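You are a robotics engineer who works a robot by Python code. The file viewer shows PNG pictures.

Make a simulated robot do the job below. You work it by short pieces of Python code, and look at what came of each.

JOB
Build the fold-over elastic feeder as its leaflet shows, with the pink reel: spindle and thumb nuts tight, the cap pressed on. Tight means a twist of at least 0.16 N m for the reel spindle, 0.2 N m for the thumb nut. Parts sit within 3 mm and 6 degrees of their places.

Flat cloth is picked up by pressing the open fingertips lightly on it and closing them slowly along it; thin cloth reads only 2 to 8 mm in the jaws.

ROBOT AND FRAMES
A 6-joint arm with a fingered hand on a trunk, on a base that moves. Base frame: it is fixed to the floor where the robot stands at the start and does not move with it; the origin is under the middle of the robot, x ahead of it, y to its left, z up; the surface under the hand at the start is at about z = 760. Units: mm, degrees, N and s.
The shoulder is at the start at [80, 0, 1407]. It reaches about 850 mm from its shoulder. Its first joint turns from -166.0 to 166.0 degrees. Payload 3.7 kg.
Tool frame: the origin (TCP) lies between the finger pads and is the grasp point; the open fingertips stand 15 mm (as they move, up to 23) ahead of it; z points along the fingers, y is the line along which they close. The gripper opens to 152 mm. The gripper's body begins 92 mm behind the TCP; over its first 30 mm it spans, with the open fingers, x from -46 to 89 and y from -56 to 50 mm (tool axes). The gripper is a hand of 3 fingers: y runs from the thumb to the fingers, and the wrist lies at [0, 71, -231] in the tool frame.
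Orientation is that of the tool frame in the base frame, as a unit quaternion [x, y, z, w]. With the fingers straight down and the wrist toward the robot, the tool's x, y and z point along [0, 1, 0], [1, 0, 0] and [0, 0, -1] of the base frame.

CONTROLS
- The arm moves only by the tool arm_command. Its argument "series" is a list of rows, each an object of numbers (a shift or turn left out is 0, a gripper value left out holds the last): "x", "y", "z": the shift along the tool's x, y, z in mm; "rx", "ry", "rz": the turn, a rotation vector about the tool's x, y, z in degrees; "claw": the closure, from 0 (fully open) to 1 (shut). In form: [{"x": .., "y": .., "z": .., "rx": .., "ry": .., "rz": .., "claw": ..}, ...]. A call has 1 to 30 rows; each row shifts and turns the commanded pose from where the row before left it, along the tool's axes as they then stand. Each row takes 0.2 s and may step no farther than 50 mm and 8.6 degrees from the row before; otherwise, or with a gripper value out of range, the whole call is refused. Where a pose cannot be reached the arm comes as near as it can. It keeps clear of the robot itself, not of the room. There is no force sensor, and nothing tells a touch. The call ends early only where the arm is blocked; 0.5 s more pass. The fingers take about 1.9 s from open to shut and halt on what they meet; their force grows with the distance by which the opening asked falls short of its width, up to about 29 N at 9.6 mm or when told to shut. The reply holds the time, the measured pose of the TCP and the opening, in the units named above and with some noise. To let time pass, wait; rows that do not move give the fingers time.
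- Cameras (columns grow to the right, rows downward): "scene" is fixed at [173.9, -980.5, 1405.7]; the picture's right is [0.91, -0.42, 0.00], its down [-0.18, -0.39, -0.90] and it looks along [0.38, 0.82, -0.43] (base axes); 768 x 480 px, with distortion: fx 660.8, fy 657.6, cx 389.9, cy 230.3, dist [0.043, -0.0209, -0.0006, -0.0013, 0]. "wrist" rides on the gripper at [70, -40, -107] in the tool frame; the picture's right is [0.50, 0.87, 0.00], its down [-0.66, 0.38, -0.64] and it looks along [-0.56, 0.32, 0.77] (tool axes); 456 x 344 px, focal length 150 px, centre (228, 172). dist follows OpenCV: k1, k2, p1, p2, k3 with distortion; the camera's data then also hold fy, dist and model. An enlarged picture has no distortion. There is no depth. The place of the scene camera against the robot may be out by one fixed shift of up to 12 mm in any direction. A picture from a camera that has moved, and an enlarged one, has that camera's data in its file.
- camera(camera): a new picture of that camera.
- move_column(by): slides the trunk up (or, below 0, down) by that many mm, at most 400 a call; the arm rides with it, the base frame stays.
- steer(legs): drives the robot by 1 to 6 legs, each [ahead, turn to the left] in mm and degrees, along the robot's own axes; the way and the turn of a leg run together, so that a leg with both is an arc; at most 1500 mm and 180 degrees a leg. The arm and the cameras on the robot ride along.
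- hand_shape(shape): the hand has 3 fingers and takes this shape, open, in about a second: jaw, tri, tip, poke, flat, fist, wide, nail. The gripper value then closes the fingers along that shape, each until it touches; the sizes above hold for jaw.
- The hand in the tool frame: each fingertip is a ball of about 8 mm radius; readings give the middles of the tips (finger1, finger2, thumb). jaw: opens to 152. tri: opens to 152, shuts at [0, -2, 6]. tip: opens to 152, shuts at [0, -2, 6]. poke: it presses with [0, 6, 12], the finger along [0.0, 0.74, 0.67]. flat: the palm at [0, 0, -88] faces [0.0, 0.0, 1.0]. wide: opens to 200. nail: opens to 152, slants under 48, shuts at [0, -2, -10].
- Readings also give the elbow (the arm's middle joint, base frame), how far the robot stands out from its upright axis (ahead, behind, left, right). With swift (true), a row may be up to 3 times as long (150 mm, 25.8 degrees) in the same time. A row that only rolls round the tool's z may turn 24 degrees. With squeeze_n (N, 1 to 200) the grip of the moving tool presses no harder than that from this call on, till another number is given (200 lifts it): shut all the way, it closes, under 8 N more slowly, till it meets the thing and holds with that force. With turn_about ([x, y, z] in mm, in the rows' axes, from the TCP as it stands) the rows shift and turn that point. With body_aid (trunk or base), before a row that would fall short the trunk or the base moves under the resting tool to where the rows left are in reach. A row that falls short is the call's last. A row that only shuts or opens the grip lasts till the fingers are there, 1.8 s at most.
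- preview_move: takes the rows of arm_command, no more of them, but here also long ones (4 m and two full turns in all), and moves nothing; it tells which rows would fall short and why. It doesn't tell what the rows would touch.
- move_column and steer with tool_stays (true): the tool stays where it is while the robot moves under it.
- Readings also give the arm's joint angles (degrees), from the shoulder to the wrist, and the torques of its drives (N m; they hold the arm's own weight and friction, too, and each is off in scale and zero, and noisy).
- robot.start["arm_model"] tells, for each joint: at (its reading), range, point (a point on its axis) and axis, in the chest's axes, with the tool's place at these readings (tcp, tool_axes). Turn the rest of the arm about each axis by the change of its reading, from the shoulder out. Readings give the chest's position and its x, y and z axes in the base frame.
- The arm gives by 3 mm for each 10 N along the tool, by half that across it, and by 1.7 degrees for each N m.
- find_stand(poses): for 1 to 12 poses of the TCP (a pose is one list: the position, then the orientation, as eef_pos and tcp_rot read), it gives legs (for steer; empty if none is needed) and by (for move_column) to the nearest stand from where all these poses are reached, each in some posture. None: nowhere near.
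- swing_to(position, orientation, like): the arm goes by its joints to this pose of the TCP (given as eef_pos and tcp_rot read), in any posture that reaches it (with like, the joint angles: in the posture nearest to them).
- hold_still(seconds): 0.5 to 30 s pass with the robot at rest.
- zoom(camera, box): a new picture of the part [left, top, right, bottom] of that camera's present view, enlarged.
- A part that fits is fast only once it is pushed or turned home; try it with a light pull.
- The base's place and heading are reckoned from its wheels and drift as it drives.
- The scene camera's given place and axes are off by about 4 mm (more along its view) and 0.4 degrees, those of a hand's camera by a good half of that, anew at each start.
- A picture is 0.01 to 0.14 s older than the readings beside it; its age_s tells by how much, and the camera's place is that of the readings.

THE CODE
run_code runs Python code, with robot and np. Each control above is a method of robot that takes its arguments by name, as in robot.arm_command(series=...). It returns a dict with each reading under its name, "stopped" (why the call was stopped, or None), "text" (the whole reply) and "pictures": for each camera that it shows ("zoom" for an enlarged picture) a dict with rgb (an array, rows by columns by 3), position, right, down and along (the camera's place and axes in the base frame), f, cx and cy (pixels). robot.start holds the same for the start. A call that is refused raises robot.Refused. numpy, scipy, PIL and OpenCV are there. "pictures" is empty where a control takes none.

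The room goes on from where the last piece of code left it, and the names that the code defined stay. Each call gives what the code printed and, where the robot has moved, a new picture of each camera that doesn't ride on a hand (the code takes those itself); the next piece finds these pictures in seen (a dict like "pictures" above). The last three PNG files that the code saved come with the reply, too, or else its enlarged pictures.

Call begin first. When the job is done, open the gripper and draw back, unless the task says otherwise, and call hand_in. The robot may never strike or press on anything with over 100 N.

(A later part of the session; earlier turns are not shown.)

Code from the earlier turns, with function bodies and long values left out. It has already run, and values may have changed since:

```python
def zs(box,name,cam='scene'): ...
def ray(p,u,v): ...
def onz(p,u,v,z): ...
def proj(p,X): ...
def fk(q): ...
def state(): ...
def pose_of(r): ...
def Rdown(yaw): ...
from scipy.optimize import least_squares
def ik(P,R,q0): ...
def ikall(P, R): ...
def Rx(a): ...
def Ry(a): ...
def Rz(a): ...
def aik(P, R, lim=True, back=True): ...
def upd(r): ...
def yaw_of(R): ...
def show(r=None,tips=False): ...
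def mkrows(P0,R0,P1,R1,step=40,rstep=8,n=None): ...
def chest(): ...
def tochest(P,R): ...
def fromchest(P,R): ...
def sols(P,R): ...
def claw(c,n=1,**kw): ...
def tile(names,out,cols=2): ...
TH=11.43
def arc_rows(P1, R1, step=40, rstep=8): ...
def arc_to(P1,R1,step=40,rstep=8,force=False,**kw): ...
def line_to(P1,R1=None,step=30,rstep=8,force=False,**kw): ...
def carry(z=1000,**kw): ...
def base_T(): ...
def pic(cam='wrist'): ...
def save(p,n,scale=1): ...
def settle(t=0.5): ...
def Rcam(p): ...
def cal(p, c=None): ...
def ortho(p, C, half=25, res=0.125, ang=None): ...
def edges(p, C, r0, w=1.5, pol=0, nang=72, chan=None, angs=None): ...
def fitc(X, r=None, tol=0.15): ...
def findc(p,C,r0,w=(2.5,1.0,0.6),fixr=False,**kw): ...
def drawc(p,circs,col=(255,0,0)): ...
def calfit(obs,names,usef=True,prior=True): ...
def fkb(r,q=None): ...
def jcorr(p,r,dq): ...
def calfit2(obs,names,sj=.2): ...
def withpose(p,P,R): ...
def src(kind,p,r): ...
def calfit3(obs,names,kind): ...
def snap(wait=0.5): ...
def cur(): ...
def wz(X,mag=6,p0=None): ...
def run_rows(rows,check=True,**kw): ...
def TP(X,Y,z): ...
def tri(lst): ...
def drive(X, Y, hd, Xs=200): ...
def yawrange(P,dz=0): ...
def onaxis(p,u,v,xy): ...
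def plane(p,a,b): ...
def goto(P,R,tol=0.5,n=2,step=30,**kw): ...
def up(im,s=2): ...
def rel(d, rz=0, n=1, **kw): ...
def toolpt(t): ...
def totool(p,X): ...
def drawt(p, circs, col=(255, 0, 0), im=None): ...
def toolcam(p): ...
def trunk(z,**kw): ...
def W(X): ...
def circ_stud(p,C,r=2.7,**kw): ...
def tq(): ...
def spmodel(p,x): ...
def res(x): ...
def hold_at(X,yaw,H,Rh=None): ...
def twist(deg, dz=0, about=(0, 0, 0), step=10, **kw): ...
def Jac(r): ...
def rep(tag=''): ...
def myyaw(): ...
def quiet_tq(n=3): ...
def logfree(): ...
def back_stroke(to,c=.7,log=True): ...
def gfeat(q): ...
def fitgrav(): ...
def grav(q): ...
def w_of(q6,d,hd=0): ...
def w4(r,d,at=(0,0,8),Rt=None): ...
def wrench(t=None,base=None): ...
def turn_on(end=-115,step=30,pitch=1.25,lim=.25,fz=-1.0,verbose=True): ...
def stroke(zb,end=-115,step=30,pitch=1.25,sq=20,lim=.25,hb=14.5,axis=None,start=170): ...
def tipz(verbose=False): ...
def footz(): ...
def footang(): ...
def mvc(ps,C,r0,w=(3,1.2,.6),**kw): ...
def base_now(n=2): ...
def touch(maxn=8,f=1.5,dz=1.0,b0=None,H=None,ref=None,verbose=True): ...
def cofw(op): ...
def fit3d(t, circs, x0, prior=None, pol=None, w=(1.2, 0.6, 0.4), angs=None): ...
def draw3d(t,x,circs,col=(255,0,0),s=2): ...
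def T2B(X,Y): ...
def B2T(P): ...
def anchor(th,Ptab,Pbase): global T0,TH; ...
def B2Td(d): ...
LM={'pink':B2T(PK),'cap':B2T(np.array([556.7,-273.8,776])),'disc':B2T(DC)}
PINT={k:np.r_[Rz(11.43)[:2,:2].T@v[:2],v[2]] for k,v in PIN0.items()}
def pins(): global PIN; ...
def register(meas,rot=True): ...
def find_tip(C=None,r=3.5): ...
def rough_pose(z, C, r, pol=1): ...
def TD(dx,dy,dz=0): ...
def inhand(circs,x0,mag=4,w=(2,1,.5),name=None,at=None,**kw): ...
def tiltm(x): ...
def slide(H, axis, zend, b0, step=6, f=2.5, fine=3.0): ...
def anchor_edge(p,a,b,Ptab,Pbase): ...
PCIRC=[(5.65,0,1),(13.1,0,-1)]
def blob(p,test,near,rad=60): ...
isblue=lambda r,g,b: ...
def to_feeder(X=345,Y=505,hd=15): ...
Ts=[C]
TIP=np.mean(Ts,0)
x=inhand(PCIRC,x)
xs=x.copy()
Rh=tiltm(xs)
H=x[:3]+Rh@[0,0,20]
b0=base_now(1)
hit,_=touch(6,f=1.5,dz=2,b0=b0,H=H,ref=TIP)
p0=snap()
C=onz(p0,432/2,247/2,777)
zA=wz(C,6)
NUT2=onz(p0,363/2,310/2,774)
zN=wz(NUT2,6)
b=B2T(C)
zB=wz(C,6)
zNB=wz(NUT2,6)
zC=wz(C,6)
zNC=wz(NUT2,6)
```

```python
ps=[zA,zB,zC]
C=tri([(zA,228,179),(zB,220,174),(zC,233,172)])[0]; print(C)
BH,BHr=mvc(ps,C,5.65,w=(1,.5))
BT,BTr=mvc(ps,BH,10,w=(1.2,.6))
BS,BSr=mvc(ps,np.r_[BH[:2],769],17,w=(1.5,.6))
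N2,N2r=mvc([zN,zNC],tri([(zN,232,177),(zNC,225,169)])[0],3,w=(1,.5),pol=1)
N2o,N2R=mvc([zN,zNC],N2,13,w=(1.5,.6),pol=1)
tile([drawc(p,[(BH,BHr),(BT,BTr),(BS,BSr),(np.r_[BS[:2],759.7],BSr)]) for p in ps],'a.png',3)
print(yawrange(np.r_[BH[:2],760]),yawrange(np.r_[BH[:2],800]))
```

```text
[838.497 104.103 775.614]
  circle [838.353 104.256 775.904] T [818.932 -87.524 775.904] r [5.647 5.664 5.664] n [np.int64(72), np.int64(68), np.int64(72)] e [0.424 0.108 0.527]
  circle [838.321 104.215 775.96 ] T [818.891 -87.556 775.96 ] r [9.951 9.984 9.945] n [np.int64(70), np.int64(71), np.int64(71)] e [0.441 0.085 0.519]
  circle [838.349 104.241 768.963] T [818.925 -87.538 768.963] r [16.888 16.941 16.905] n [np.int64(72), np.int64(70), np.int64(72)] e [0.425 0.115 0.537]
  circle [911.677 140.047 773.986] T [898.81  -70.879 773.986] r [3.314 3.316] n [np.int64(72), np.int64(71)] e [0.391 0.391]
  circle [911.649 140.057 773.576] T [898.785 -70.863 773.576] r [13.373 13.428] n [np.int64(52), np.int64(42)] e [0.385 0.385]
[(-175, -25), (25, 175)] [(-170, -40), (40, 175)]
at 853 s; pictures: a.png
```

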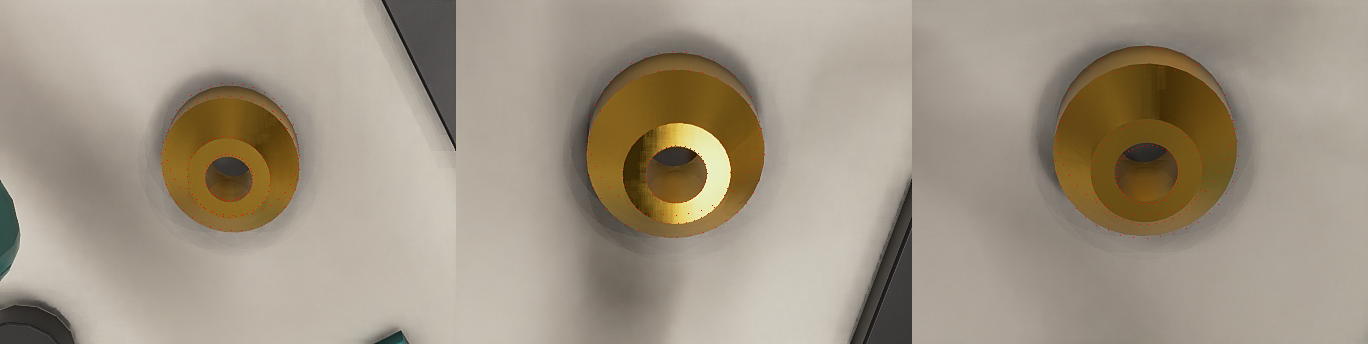

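```python
BCIRC=[(5.66,0,0),(10,0,0),(16.97,7,0)]
goto(np.r_[BH[:2],790],TH+62)
z=wz(BH,5); x,n,N=fit3d(z,BCIRC,np.r_[BH,0,0],w=(1.5,.6,.4)); print(x[:3]-BH,n,N) if False else None
f=findc(z,BH,10,w=(1.2,.6)); print(f['C']-BH,f['r'],f['n']); BH[:2]=(BH[:2]+f['C'][:2])/2
goto(np.r_[BH[:2],772],TH+62,step=8)
b0=base_now(); hit,_=touch(4,f=1.2,dz=2,b0=b0)
if not hit: hit,_=touch(9,f=1.5,dz=1,b0=b0)
z=wz(BH,3); save(up(drawc(z,[(BH,10)])),'a.png'); zz=zs([420,205,510,275],'s.png'); show(tips=True)
```

```text
goto err [ 0.389 -0.647  0.13 ] 0.29 deg
[ 0.411 -0.227  0.   ] 9.963132292849316 67
goto err [ 0.416  0.609 -0.277] 0.33 deg
   down 0 [838.773 103.491 769.362] [-0.063 -0.002 -0.138  0.004]
   down 1 [838.987 104.121 767.257] [-0.045  0.043 -0.057  0.018]
   down 2 [838.993 104.162 766.264] [-0.031 -0.006 -0.123  0.022]
   down 3 [838.683 104.233 764.143] [-0.043 -0.046 -0.249  0.022]
   down 0 [838.831 103.039 762.919] [-0.061 -0.069 -0.606  0.008]
   down 1 [838.986 103.478 761.79 ] [-0.04   0.063 -0.048  0.005]
   down 2 [839.24  103.552 760.985] [ 0.067 -0.057 -0.383 -0.001]
   down 3 [838.655 103.486 759.717] [-0.082  0.098  0.015  0.027]
   down 4 [839.549 103.741 758.562] [-0.088 -0.006  0.014  0.002]
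   down 5 [839.028 103.486 757.672] [ 0.245  0.034 -1.7   -0.041]
t 868.9 P [839.9 103.  758.1] yaw 76.2 zax [ 0.004  0.002 -1.   ] open 44.3 q [-9.4, 27.3, 41.9, -31.1, -94.9, -48.7] base [389.5, -11.1, 13.5] chz 1400.7
   tips [[26.5, 14.3, -9.8], [-27.4, 16.1, -10.4], [-0.4, -30.5, -10.5]] tq [-1.43, 10.64, 0.79, 2.06, -0.29, -0.22, -0.01]
at 869 s; pictures: scene, a.png, s.png
```

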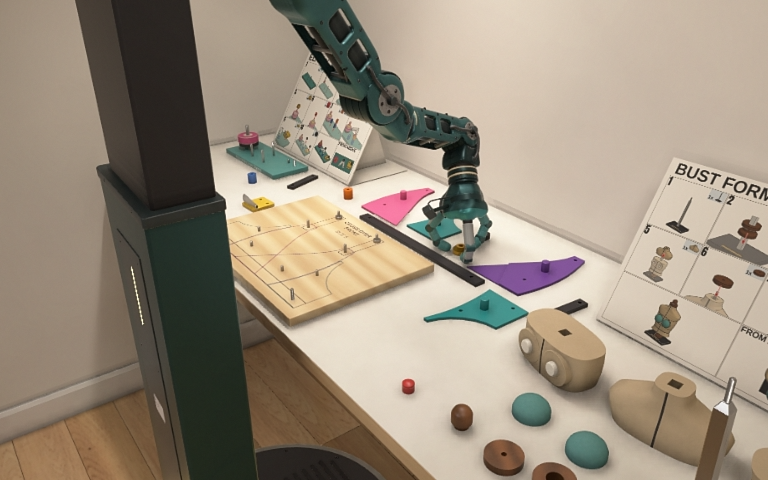

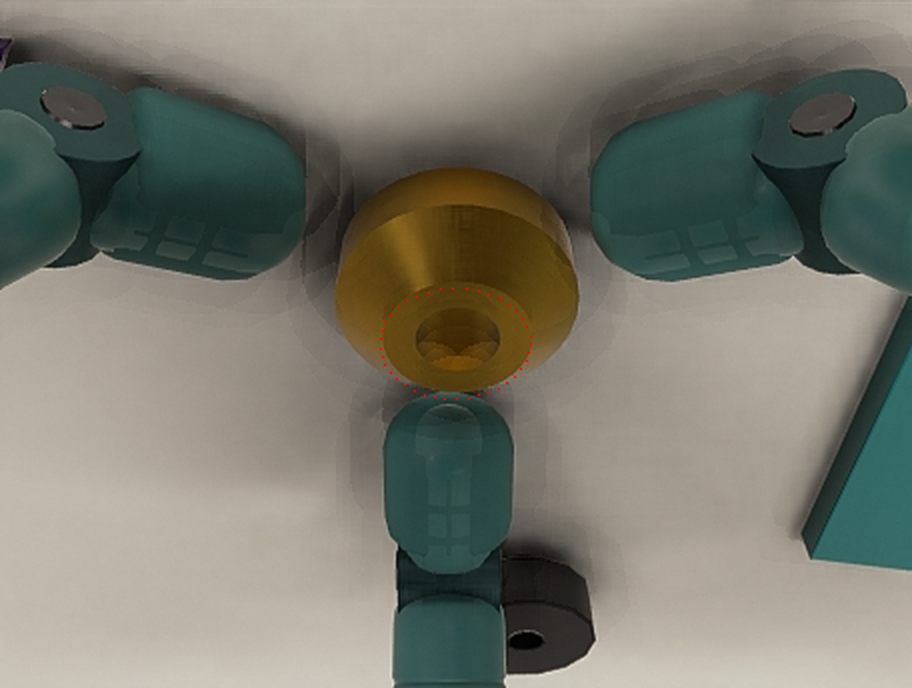

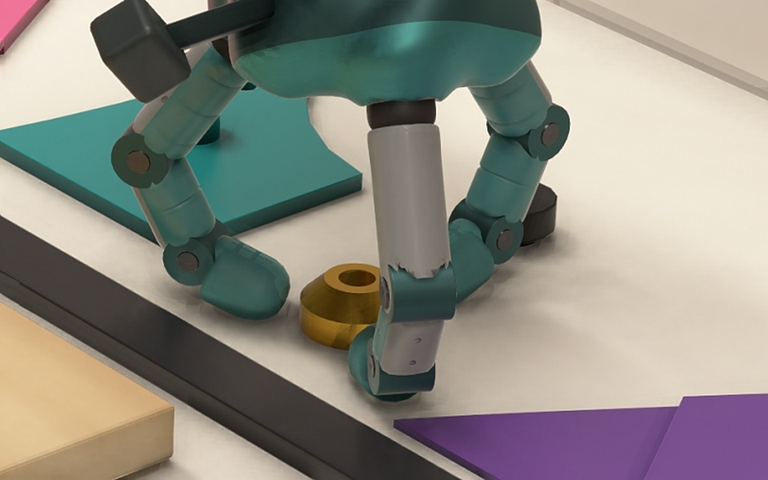

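```python
claw(1,squeeze_n=5); settle(.5); snap(); show(tips=True)
x=inhand(BCIRC,[0,0,-18,0,0],mag=5,w=(2,1,.5))
rel([0,0,6],n=1); snap(); x=inhand(BCIRC,x,mag=5); print(toolpt(x[:3])[2],wrench(tq()-b0))
for i in range(3):
    settle(8); snap(); x=inhand(BCIRC,x,mag=5,name='a.png')
show(tips=True); zz=zs([430,215,500,270],'s.png')
```

```text
t 870.6 P [838.4 103.  757.9] yaw 76.2 zax [ 0.006  0.001 -1.   ] open 30.9 q [-9.4, 27.4, 41.8, -31.1, -94.8, -48.6] base [389.5, -11.1, 13.5] chz 1400.7
   tips [[21.0, 11.2, -10.8], [-20.1, 10.8, -11.2], [-0.6, -24.0, -10.5]] tq [-1.41, 11.64, 0.82, 2.61, -0.36, -0.33, -0.09]
  in hand [  0.093  -0.378 -18.105  -0.561   0.079] 285 336 op 30.9
  in hand [  0.05   -0.432 -17.997  -1.062   0.019] 305 346 op 30.9
781.1498332214039 [-0.017 -0.044  0.699  0.002]
  in hand [  0.233  -0.298 -17.627   0.852  -0.225] 308 353 op 30.0
  in hand [  0.201  -0.661 -17.411  -0.323  -0.08 ] 305 347 op 29.7
  in hand [  0.064  -0.31  -17.562   0.787   0.065] 308 355 op 29.8
t 897.2 P [837.7 102.3 763.6] yaw 76.2 zax [ 0.006  0.001 -1.   ] open 29.8 q [-9.4, 26.1, 45.5, -31.2, -96.9, -49.9] base [389.5, -11.1, 13.5] chz 1400.7
   tips [[18.6, 11.4, -10.2], [-19.4, 11.6, -9.6], [0.3, -24.5, -11.2]] tq [-1.37, 11.14, 0.84, 2.6, -0.42, -0.35, -0.05]
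at 897 s; pictures: scene, a.png, s.png
```

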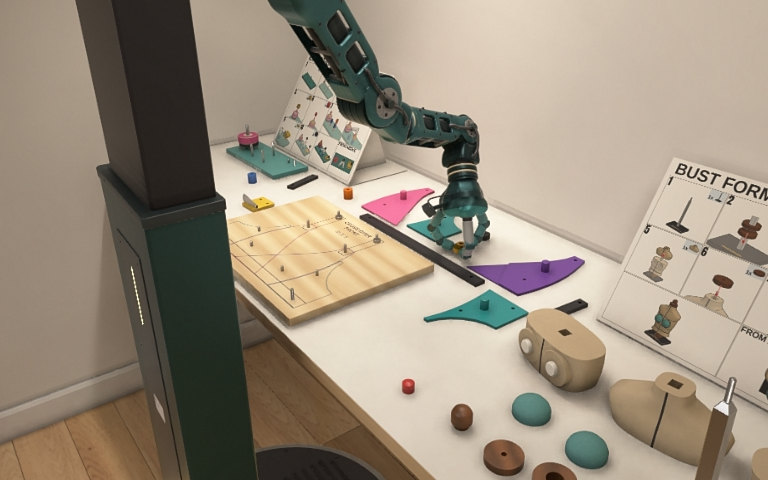

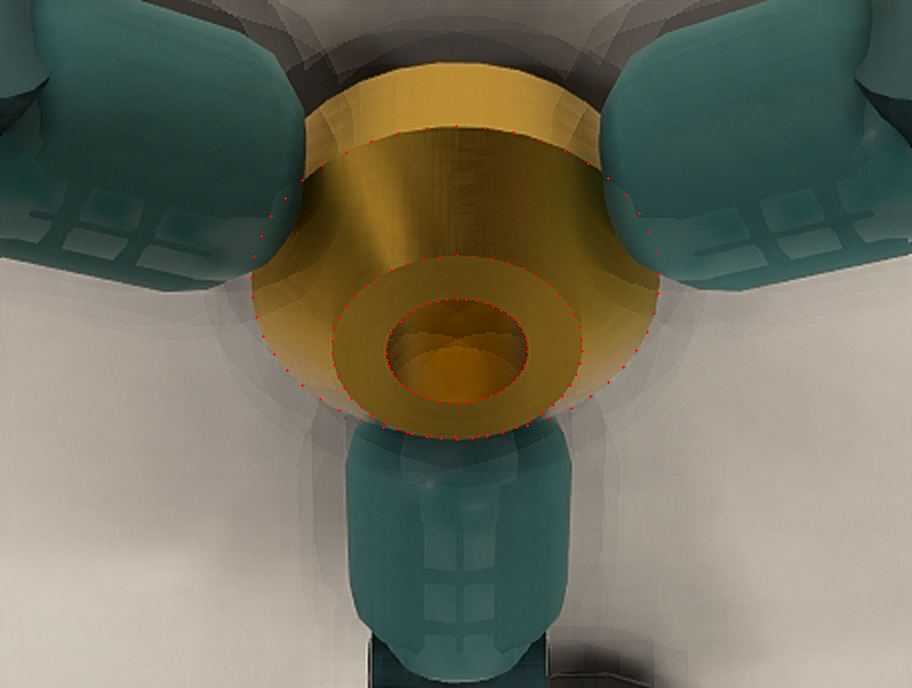

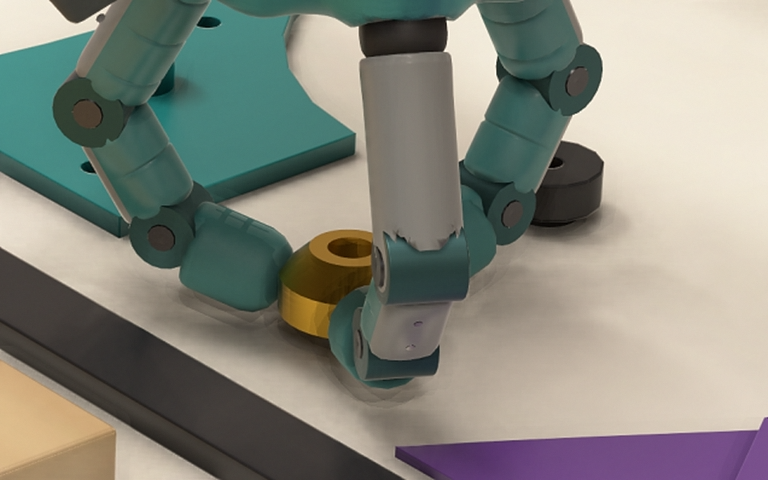

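```python
Hb=np.array([0,-.4,-1.5])
rel([0,0,16],n=2); snap(0)
P,R=hold_at(np.r_[N2[:2],779],130,Hb); arc_to(P,R,step=15,rstep=6); goto(P,R,n=2)
x=inhand(BCIRC,x,mag=5); b0=base_now(1)
hit,_=touch(6,f=1.0,dz=1.3,b0=b0,H=x[:3]+[0,0,16],ref=N2)
if hit:
    claw(cofw(45),squeeze_n=5); snap(); x=inhand(BCIRC,x,mag=5); print(toolpt(x[:3])-N2)
    R=cur()[1]; rel(R.apply([x[0],x[1]+.3,21.3+x[2]]),n=2); snap(); x=inhand(BCIRC,[0,-.3,-21.3,0,0],mag=5)
    claw(1,squeeze_n=5); settle(.5); claw(1,squeeze_n=9); snap(); x=inhand(BCIRC,x,mag=5)
    rel([0,0,4],n=1); snap(); x=inhand(BCIRC,x,mag=5)
    settle(10); snap(); x=inhand(BCIRC,x,mag=5,name='a.png'); show(tips=True); zz=zs([450,200,520,255],'s.png')
```

```text
goto err [-0.511 -0.078 -1.212] 0.38 deg
  in hand [ -0.043  -0.499 -17.553  -0.708   0.465] 309 342 op 30.0
   down 0 [-1.468  0.361  3.165] [ 0.021 -0.023  0.062 -0.001]
   down 1 [-0.83  -0.212  1.847] [ 0.054 -0.147 -0.103  0.002]
   down 2 [-0.544  0.627  0.317] [-0.056 -0.031  0.03   0.021]
   down 3 [-0.275  0.413 -0.114] [-0.084  0.029 -0.293  0.011]
   down 4 [-0.52   0.37  -1.066] [ 0.273  0.022 -2.575  0.009]
  in hand [  0.094  -0.325 -18.561  -0.247   0.077] 322 345 op 46.7
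[-1.085  0.408 15.077]
  in hand [  0.192  -0.065 -21.685  -0.162   0.099] 325 351 op 46.7
  in hand [ -0.24   -1.12  -21.903  -0.49    0.096] 314 351 op 28.7
  in hand [ -0.265  -1.145 -21.801  -0.66    0.019] 317 351 op 28.7
  in hand [ -0.323  -1.015 -22.029  -0.848   0.708] 317 353 op 29.1
t 926.2 P [911.  141.7 770.9] yaw 144.3 zax [ 0.005  0.003 -1.   ] open 29.1 q [-10.7, 25.8, 47.7, -41.0, -58.1, -102.4] base [389.5, -11.1, 13.5] chz 1400.7
   tips [[18.4, 11.0, -10.3], [-18.9, 12.0, -9.6], [0.2, -23.3, -11.2]] tq [-1.3, 11.9, 0.8, 3.16, -0.47, 0.08, -0.08]
at 926 s; pictures: scene, a.png, s.png
```

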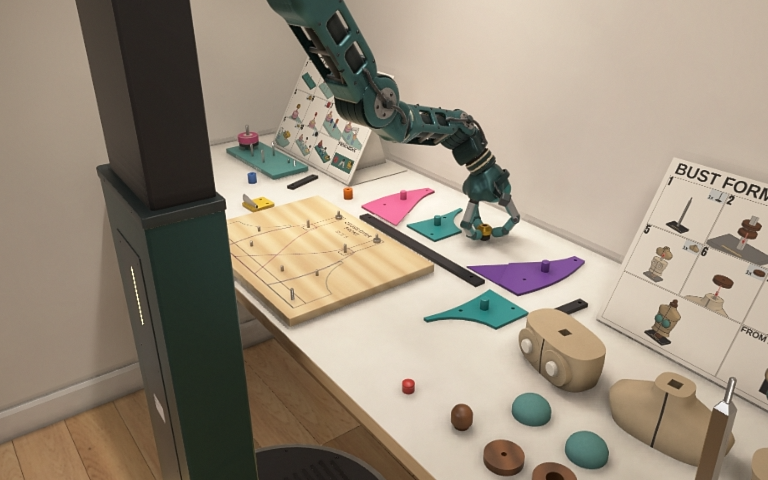

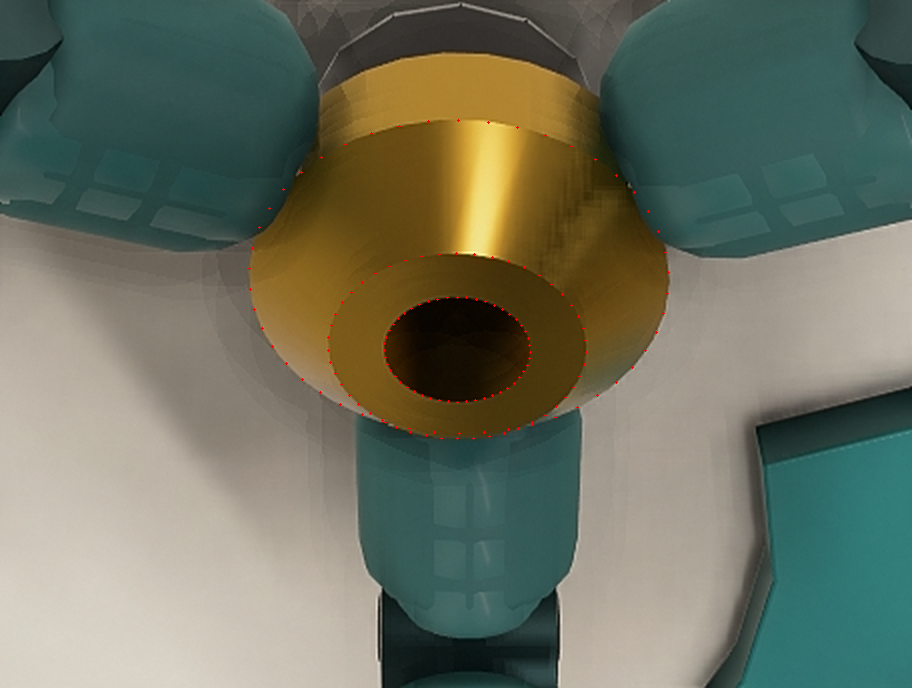

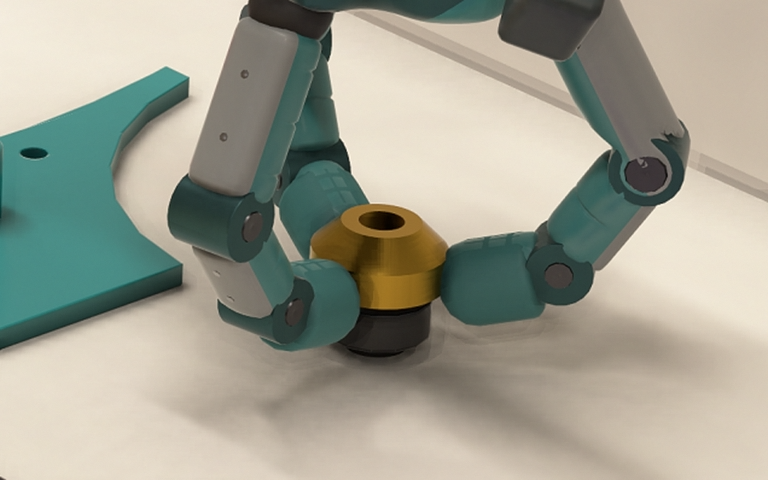

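```python
LM['nut2']=B2T(N2)
rel([0,0,70],n=5); arc_to(TP(820,-80,900),TH+130,step=25,rstep=5); trunk(1465); carry(z=985,step=25,rstep=5)
x=inhand(BCIRC,x,mag=5)
m,ims=to_feeder()
x=inhand(BCIRC,x,mag=5)
b=PINT['tip']; Ts=[]
for d,yaw in (([0,25,880],150),([20,15,880],125),([0,5,882],150)):
    arc_to(TP(b[0]+d[0],b[1]+d[1],d[2]),TH+yaw,step=20,rstep=5); snap(); C,im=find_tip(); Ts.append(C); ims.append(im)
TIP=np.mean(Ts,0); x=inhand(BCIRC,x,mag=5); tile(ims,'a.png',3)
```

```text
in hand [ -0.169  -1.018 -21.861  -0.238  -0.18 ] 290 324 op 29.0
base [346.209 504.366  13.853]
3.6555344212014935 70
TH 14.247343269346992 T0 [15.903 -6.826] base [351.768 497.144  13.853]
res [0. 0.]
3.658018655433258 71
TH 14.977701274754455 T0 [ 24.603 -13.105] base [351.294 500.934  13.122]
res [ 0.076 -0.028 -0.076  0.028]
  in hand [ -0.724  -1.23  -22.058   0.202   0.171] 295 344 op 29.0
  tip [0.293 0.022 0.   ] r 3.52 39
  tip [0.1  0.24 0.  ] r 3.54 41
  tip [-0.149 -0.658  0.   ] r 3.46 45
  in hand [ -0.874  -1.385 -21.742  -0.188   0.359] 308 346 op 28.3
at 960 s; pictures: scene, a.png
```

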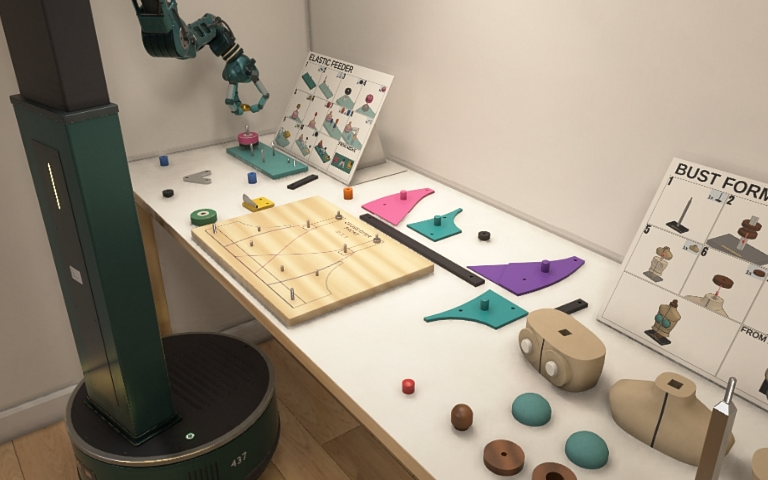

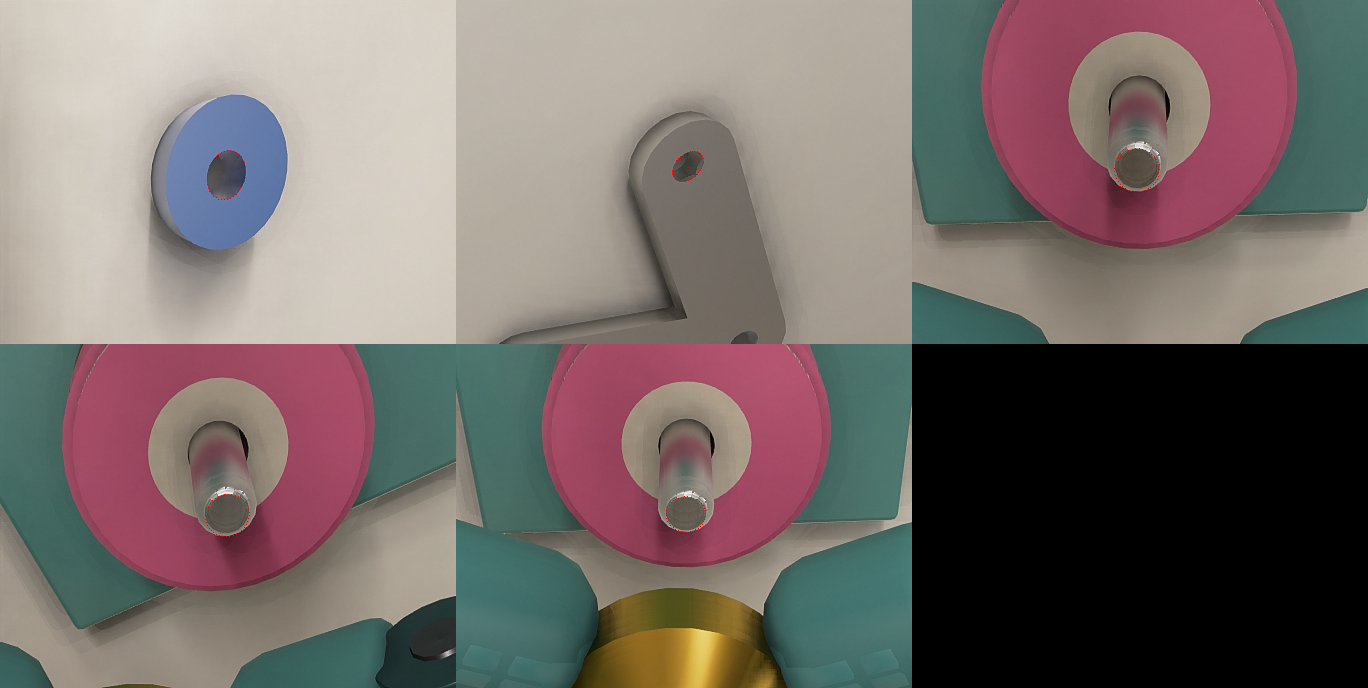

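```python
H=x[:3]+[0,0,16]
goto(*hold_at(TIP+[0,0,12],150,H),step=15,n=2)
x=inhand(BCIRC,x,mag=5); H=x[:3]+[0,0,16]
goto(*hold_at(TIP+[0,0,3],150,H),step=5,n=3,tol=.6)
b0=base_now(1)
hit,_=touch(6,f=1.2,dz=2,b0=b0,H=H,ref=TIP)
if not hit:
    ok=slide(H,TIP,820,b0); print(ok)
    if ok and toolpt(H)[2]<823:
        rel([0,0,1]); claw(cofw(45),squeeze_n=5); snap(); x2=inhand(BCIRC,x+[0,0,4,0,0],mag=5,name='a.png'); print(toolpt(x2[:3])-TIP)
        rel([0,0,55],n=6); snap(); zz=zs([215,115,285,165],'s.png')
```

```text
goto err [-0.561  0.214  1.146] 0.16 deg
  in hand [ -0.88   -1.39  -21.74   -0.157   0.358] 306 344 op 28.7
goto err [ 0.17  -0.223 -0.383] 0.13 deg
   down 0 [-0.447 -0.299  0.268] [-0.1    0.053 -0.01   0.015]
   down 1 [ 0.699 -0.546 -1.   ] [-0.096 -0.105  0.046  0.008]
   down 2 [ 0.48  -1.04  -3.013] [-0.027 -0.096 -0.072 -0.003]
   down 3 [-0.095 -0.695 -5.516] [ 0.016 -0.001 -0.12  -0.001]
   down 4 [ 0.491 -0.418 -7.674] [-0.05  -0.004  0.166 -0.006]
   down 5 [  0.76   -0.654 -10.252] [-0.06  -0.014 -0.155  0.008]
   slide [ 0.578 -0.404  9.125] [-0.11  -0.094 -0.005  0.023]
   slide [ 0.736 -0.968  4.04 ] [ 0.085 -0.042 -0.152 -0.006]
   slide [ 0.047 -1.278  3.264] [ 0.059 -0.05  -0.25   0.004]
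   down 0 [ 0.2   -0.519  1.993] [-0.024 -0.069 -0.124  0.004]
   down 1 [ 0.09  -0.519  0.959] [-0.083 -0.201 -0.435 -0.005]
   down 2 [ 0.073 -0.526  0.38 ] [-0.245  0.036 -1.82  -0.006]
True
  in hand [ -0.273  -0.702 -18.128  -0.194  -0.26 ] 268 324 op 46.3
[  0.219  -1.578 -12.539]
at 986 s; pictures: scene, a.png, s.png
```

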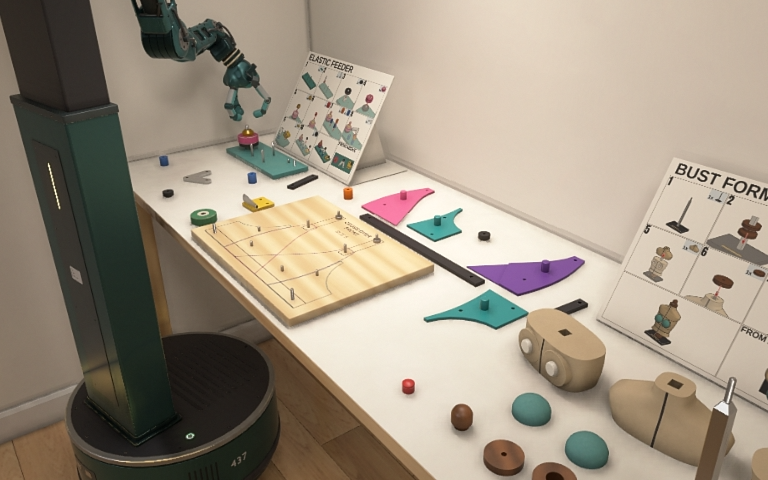

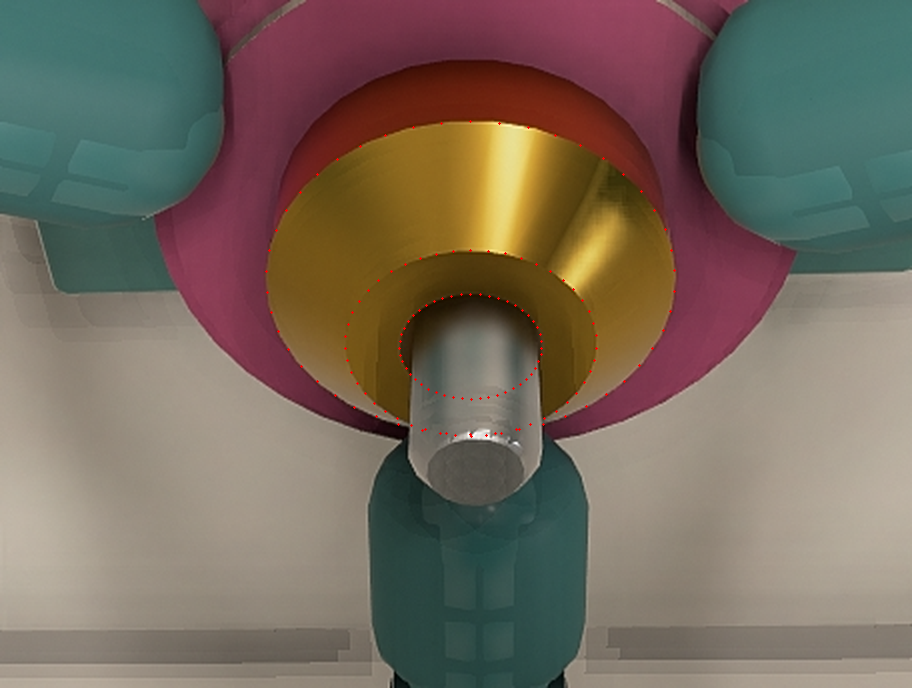

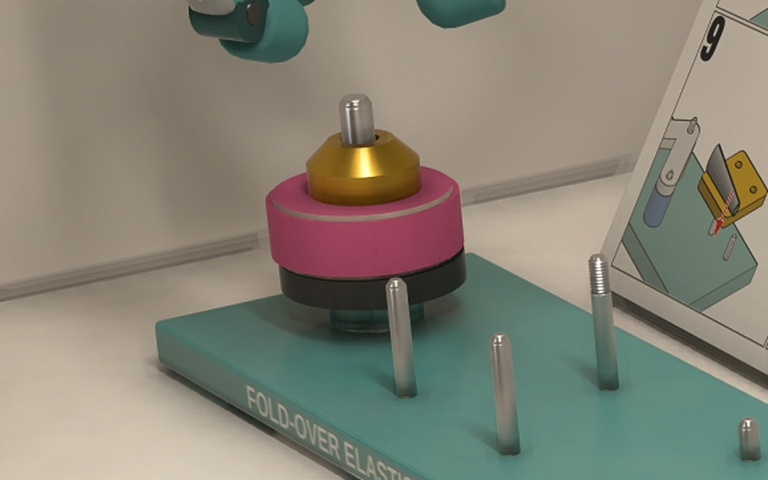

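```python
arc_to(TP(640,600,930),TH+140); trunk(1465); upd(robot.hand_shape(shape='jaw')); claw(.5); carry(z=985)
drive(110,-365,0,Xs=170)
zz=zs([385,365,435,405],'s.png')
arc_to(TP(458,-365,880),TH+125); p0=snap(); save(up(p0['rgb']),'a.png')
```

```text
base [  99.996 -352.1     -1.878]
at 1009 s; pictures: scene, s.png, a.png
```

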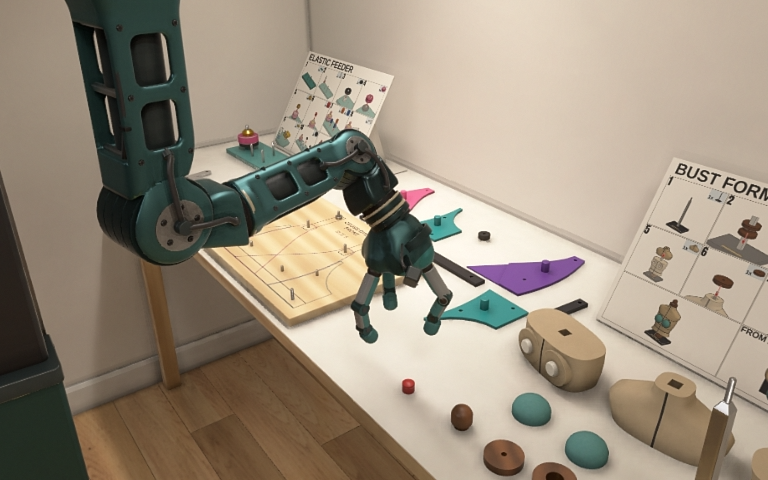

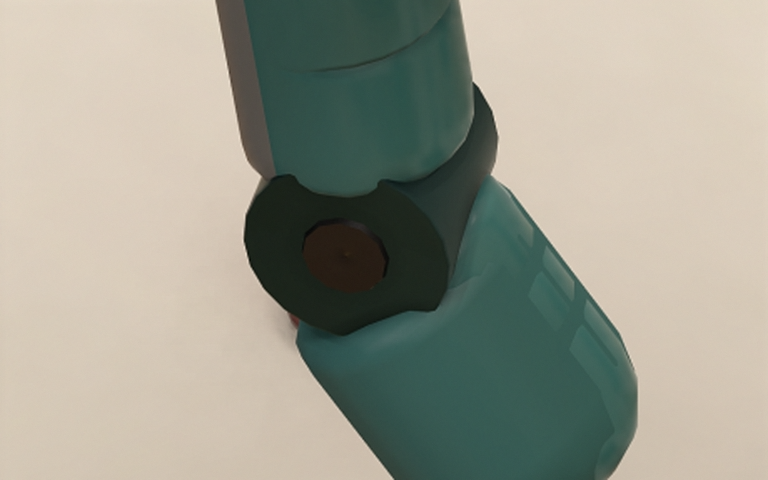

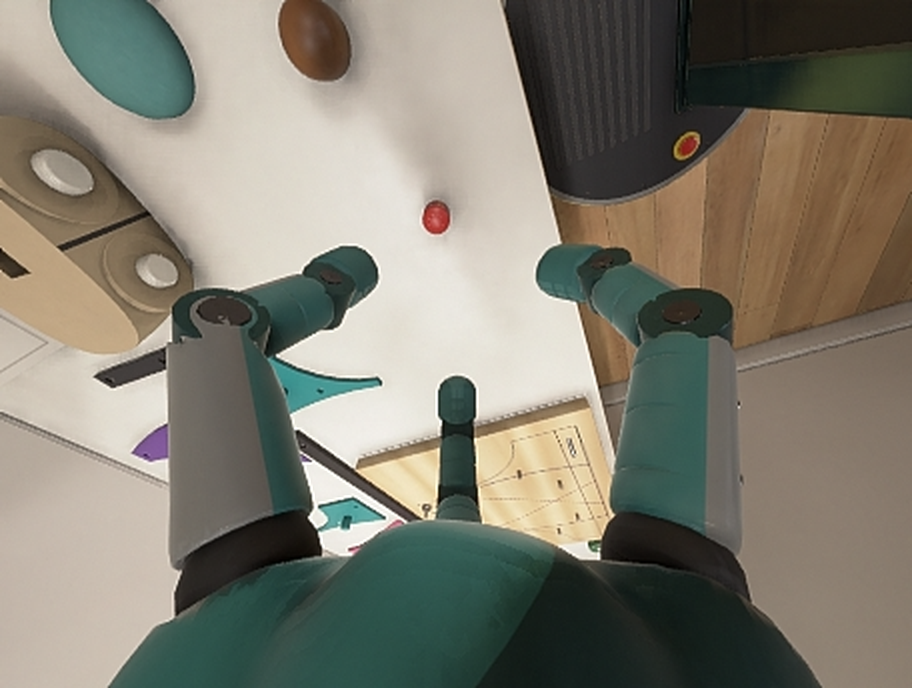

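```python
zz=zs([390,372,430,400],'s.png')
C=onz(p0,436/2,220/2,776); anchor_edge(p0,(499/2,0),(596/2,370/2),LM['cap'],C)
b=B2T(C); ps=[]
arc_to(TP(b[0],b[1],830),TH+125); trunk(1420,tool_stays=True)
for dx,dy,z,yaw in ((0,0,800,150),(0,0,800,70),(10,20,805,115)):
    arc_to(TP(b[0]+dx,b[1]+dy,z),TH+yaw); snap(); ps.append(wz(C,6))
tile([up(p['rgb']) for p in ps],'a.png')
```

```text
dist from edge 75.79150824879544 expected 78.09751443295522
TH 15.988269127425639 T0 [ 28.824 -31.239] base [  94.708 -335.214   -2.888]
at 1018 s; pictures: scene, s.png, a.png
```

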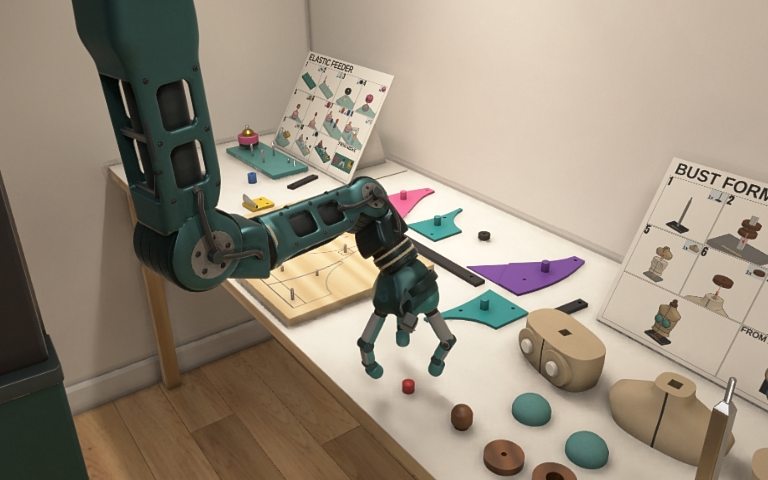

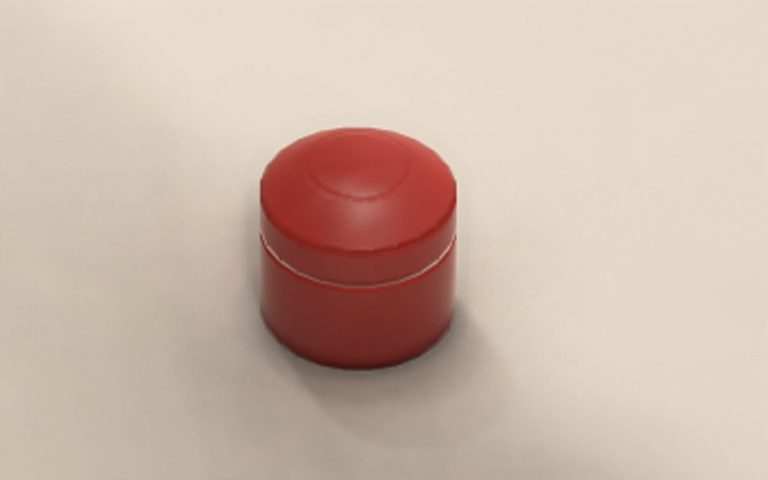

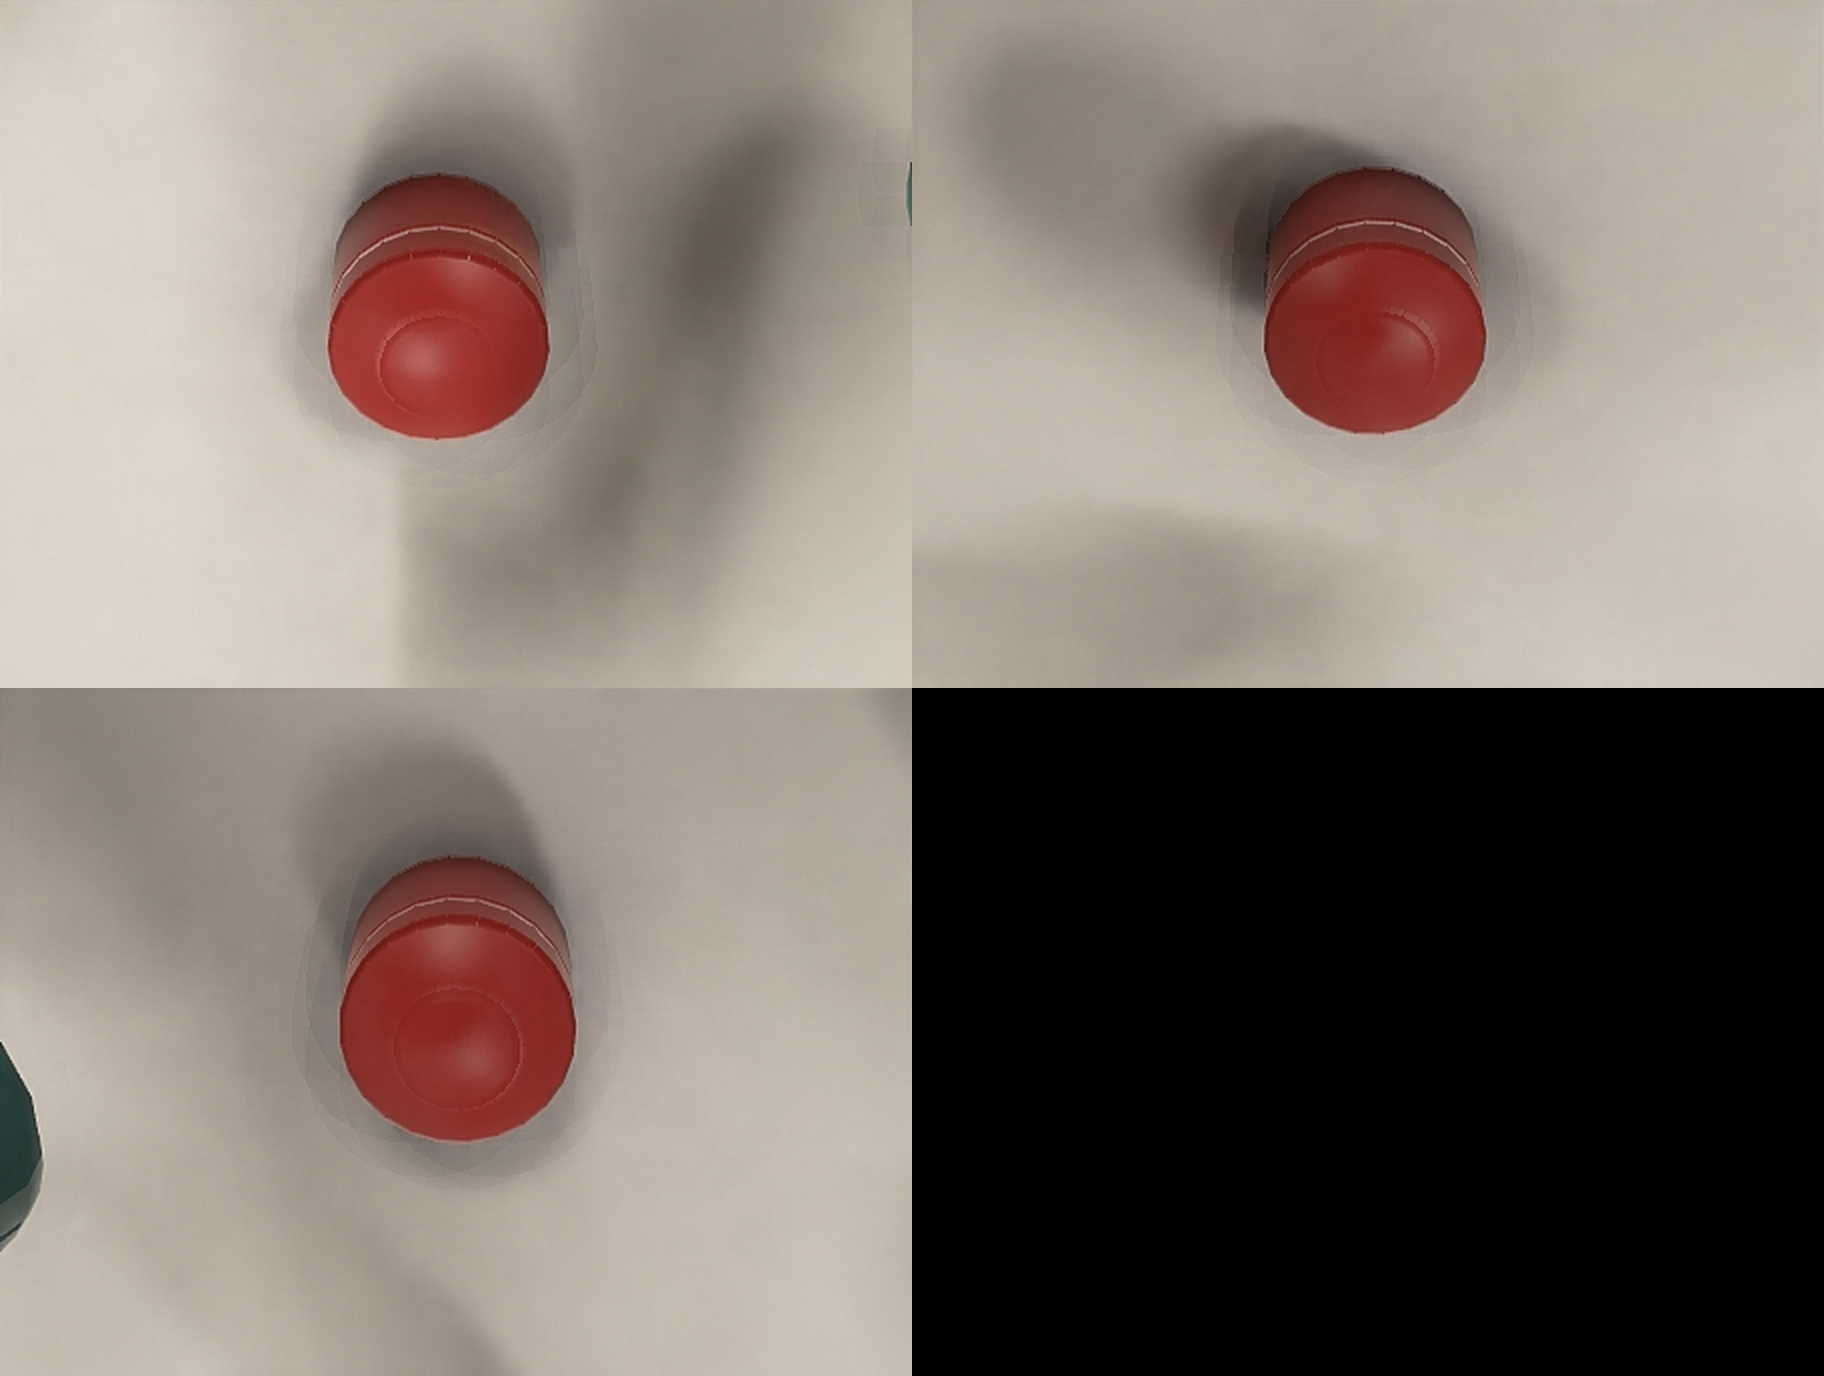

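```python
C=tri([(ps[0],219.5,173),(ps[1],231.5,169),(ps[2],229,170.5)])[0]; print(C)
CS,CSr=mvc(ps,C,9.3,w=(1,.5),pol=1)
CB=[findc(p,np.r_[CS[:2],759.7],CSr,w=(1,.5),pol=1,angs=np.degrees(np.arctan2(*(p['position']-CS)[[1,0]]))+np.arange(-65,66,4)) for p in ps]
print([(f['C']-CS,round(f['r'],2),f['n']) for f in CB])
claw(cofw(36)); goto(np.r_[CS[:2],795],TH+130)
z=wz(CS,6); f=findc(z,CS,CSr,w=(1.2,.6),pol=1); print(f['C']-CS,f['r'],f['n']); CS[:2]=(CS[:2]+f['C'][:2])/2
goto(np.r_[CS[:2],779],TH+130,step=8); hit,b0=touch(7,f=1.0)
rel([0,0,.8]); snap(); zg=cur()[0][2]
CCIRC=[(CSr,0,0)]
xo=inhand(CCIRC,[0,0,zg-CS[2],0,0],mag=6,prior=lambda x:np.r_[x[3:5]*1]); print('expected z',zg-CS[2])
claw(1,squeeze_n=5); settle(.5); claw(1,squeeze_n=14); snap()
rel([0,0,6],n=2); snap(); x=inhand(CCIRC,xo,mag=6,prior=lambda x:np.r_[x[3:5]*.1])
settle(8); snap(); x=inhand(CCIRC,x,mag=6,name='a.png',prior=lambda x:np.r_[x[3:5]*.1]); show(tips=True)
zz=zs([375,350,445,400],'s.png')
```

```text
[ 572.396 -262.502  773.636]
  circle [ 572.456 -262.478  774.07 ] T [ 458.91  -372.032  774.07 ] r [9.508 9.484 9.438] n [np.int64(69), np.int64(70), np.int64(72)] e [0.683 0.191 0.76 ]
[(array([  0.263,   1.032, -14.37 ]), np.float64(9.5), np.int64(33)), (array([  0.645,   0.235, -14.37 ]), np.float64(9.45), np.int64(33)), (array([ -0.452,   0.016, -14.37 ]), np.float64(9.57), np.int64(33))]
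goto err [ 0.437  0.811 -0.216] 0.29 deg
[0.418 0.925 0.   ] 9.444897047261147 71
goto err [-0.225  0.514  0.212] 0.45 deg
   down 0 [ 572.992 -261.682  778.219] [-0.164  0.083  0.495  0.03 ]
   down 1 [ 571.632 -261.163  776.881] [-0.158  0.081  0.197  0.028]
   down 2 [ 572.136 -260.167  776.332] [ 0.273  0.178 -0.603 -0.02 ]
   down 3 [ 572.146 -260.066  776.024] [ 0.078  0.203 -1.503  0.022]
  in hand [ 1.483 -1.323  2.645 -0.     0.051] 110 120 op 36.0
expected z 2.3271721522110056
  in hand [ -3.23    2.369   9.985   0.136 -29.22 ] 46 89 op 14.5
  in hand [  3.306  -0.745  -0.872  -7.52  -10.035] 55 99 op 14.7
t 1042.3 P [ 572.3 -259.9  780.7] yaw 146.3 zax [ 0.004 -0.003 -1.   ] open 14.7 q [-8.5, -8.7, 91.8, -36.6, -62.6, -113.6] base [212.2, -327.4, 13.1] chz 1422.3
   tips [[14.1, 8.7, 5.7], [-12.4, 7.2, 5.0], [0.4, -14.0, 6.0]] tq [-1.29, 3.04, 0.83, 3.27, -0.4, 0.17, -0.08]
at 1042 s; pictures: scene, a.png, s.png
```

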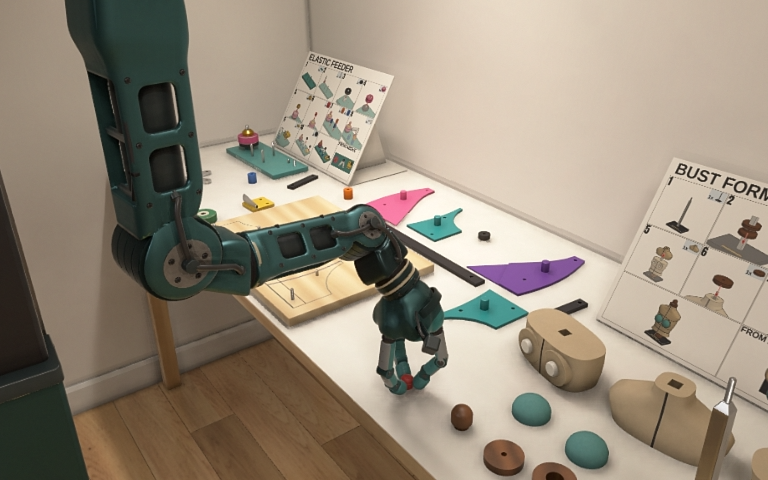

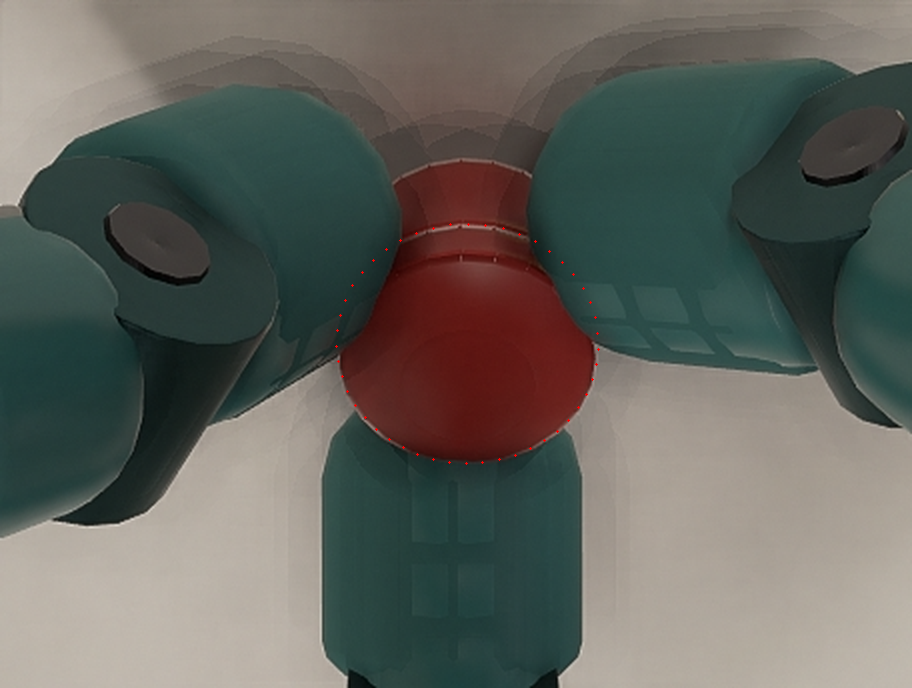

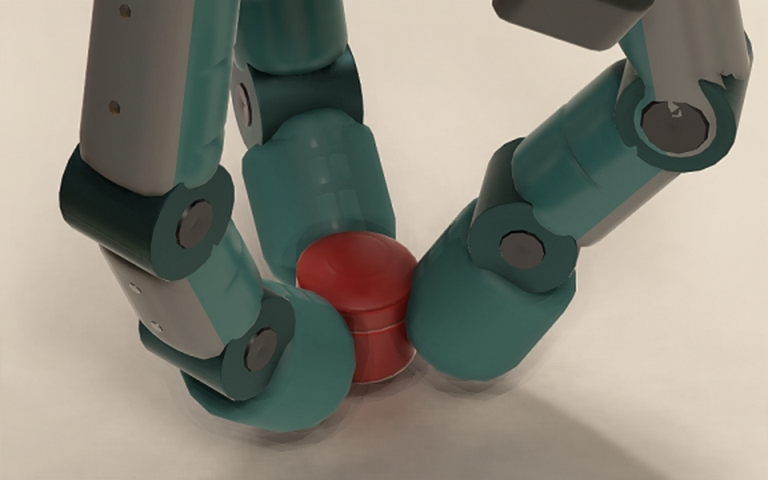

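```python
def fit3d(t,circs,x0,prior=None,w=(1.2,.6,.4)):
    x=np.array(x0,float)
    for ww in w:
        Rm=tiltm(x)
        q=dict(t); q['position']=Rm.T@(t['position']-x[:3])
        for k in('right','down','along'): q[k]=Rm.T@t[k]
        az=np.degrees(np.arctan2(q['position'][1],q['position'][0])); E=[]
        for c in circs:
            r,dz,pl=c[:3]; angs=None
            if len(c)>3: angs=az+np.concatenate([np.arange(a,b+.1,3.) for a,b in c[3]])
            X,U,m=edges(q,[0,0,dz],r,ww,pol=pl,nang=120,angs=angs); ok=m>np.percentile(m,60)*.15
            E.append((r,dz,np.array([ray(t,u,v)[1] for u,v in U[ok]])))
        def res(x):
            Rm=tiltm(x); o=Rm.T@(t['position']-x[:3]); out=[]
            for r,dz,D in E:
                d=D@Rm; X=o+d*((dz-o[2])/d[:,2])[:,None]; out.append(np.hypot(X[:,0],X[:,1])-r)
            return np.concatenate(out)
        pr=(lambda x:np.r_[x[3:5]*.02]) if prior is None else prior
        s=least_squares(lambda x:np.r_[res(x),pr(x)],x,loss='cauchy',f_scale=.08); x=s.x
    e=res(x); return x,int((np.abs(e)<.12).sum()),len(e)
CCIRC=[(9.47,0,0,[(95,265)]),(9.5,14.35,1,[(-30,30)])]
for p in ps: 
    t=toolcam(p); x0=np.r_[totool(p,CS),0,0]; xx,n,N=fit3d(t,CCIRC,x0); print(xx-x0,n,N)
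x=inhand(CCIRC,[0,.8,2.3,0,0],mag=6,w=(1.5,.7,.4),name='a.png')
```

```text
[-2.468  1.278  3.143  2.694  2.924] 72 78
[-3.006  1.272  4.077  2.828  4.056] 64 78
[ 2.191 -0.602 -1.245 -2.271 -4.995] 76 78
  in hand [-2.07   2.436  3.99   2.047  4.886] 61 78 op 14.7
at 1042 s; pictures: a.png
```

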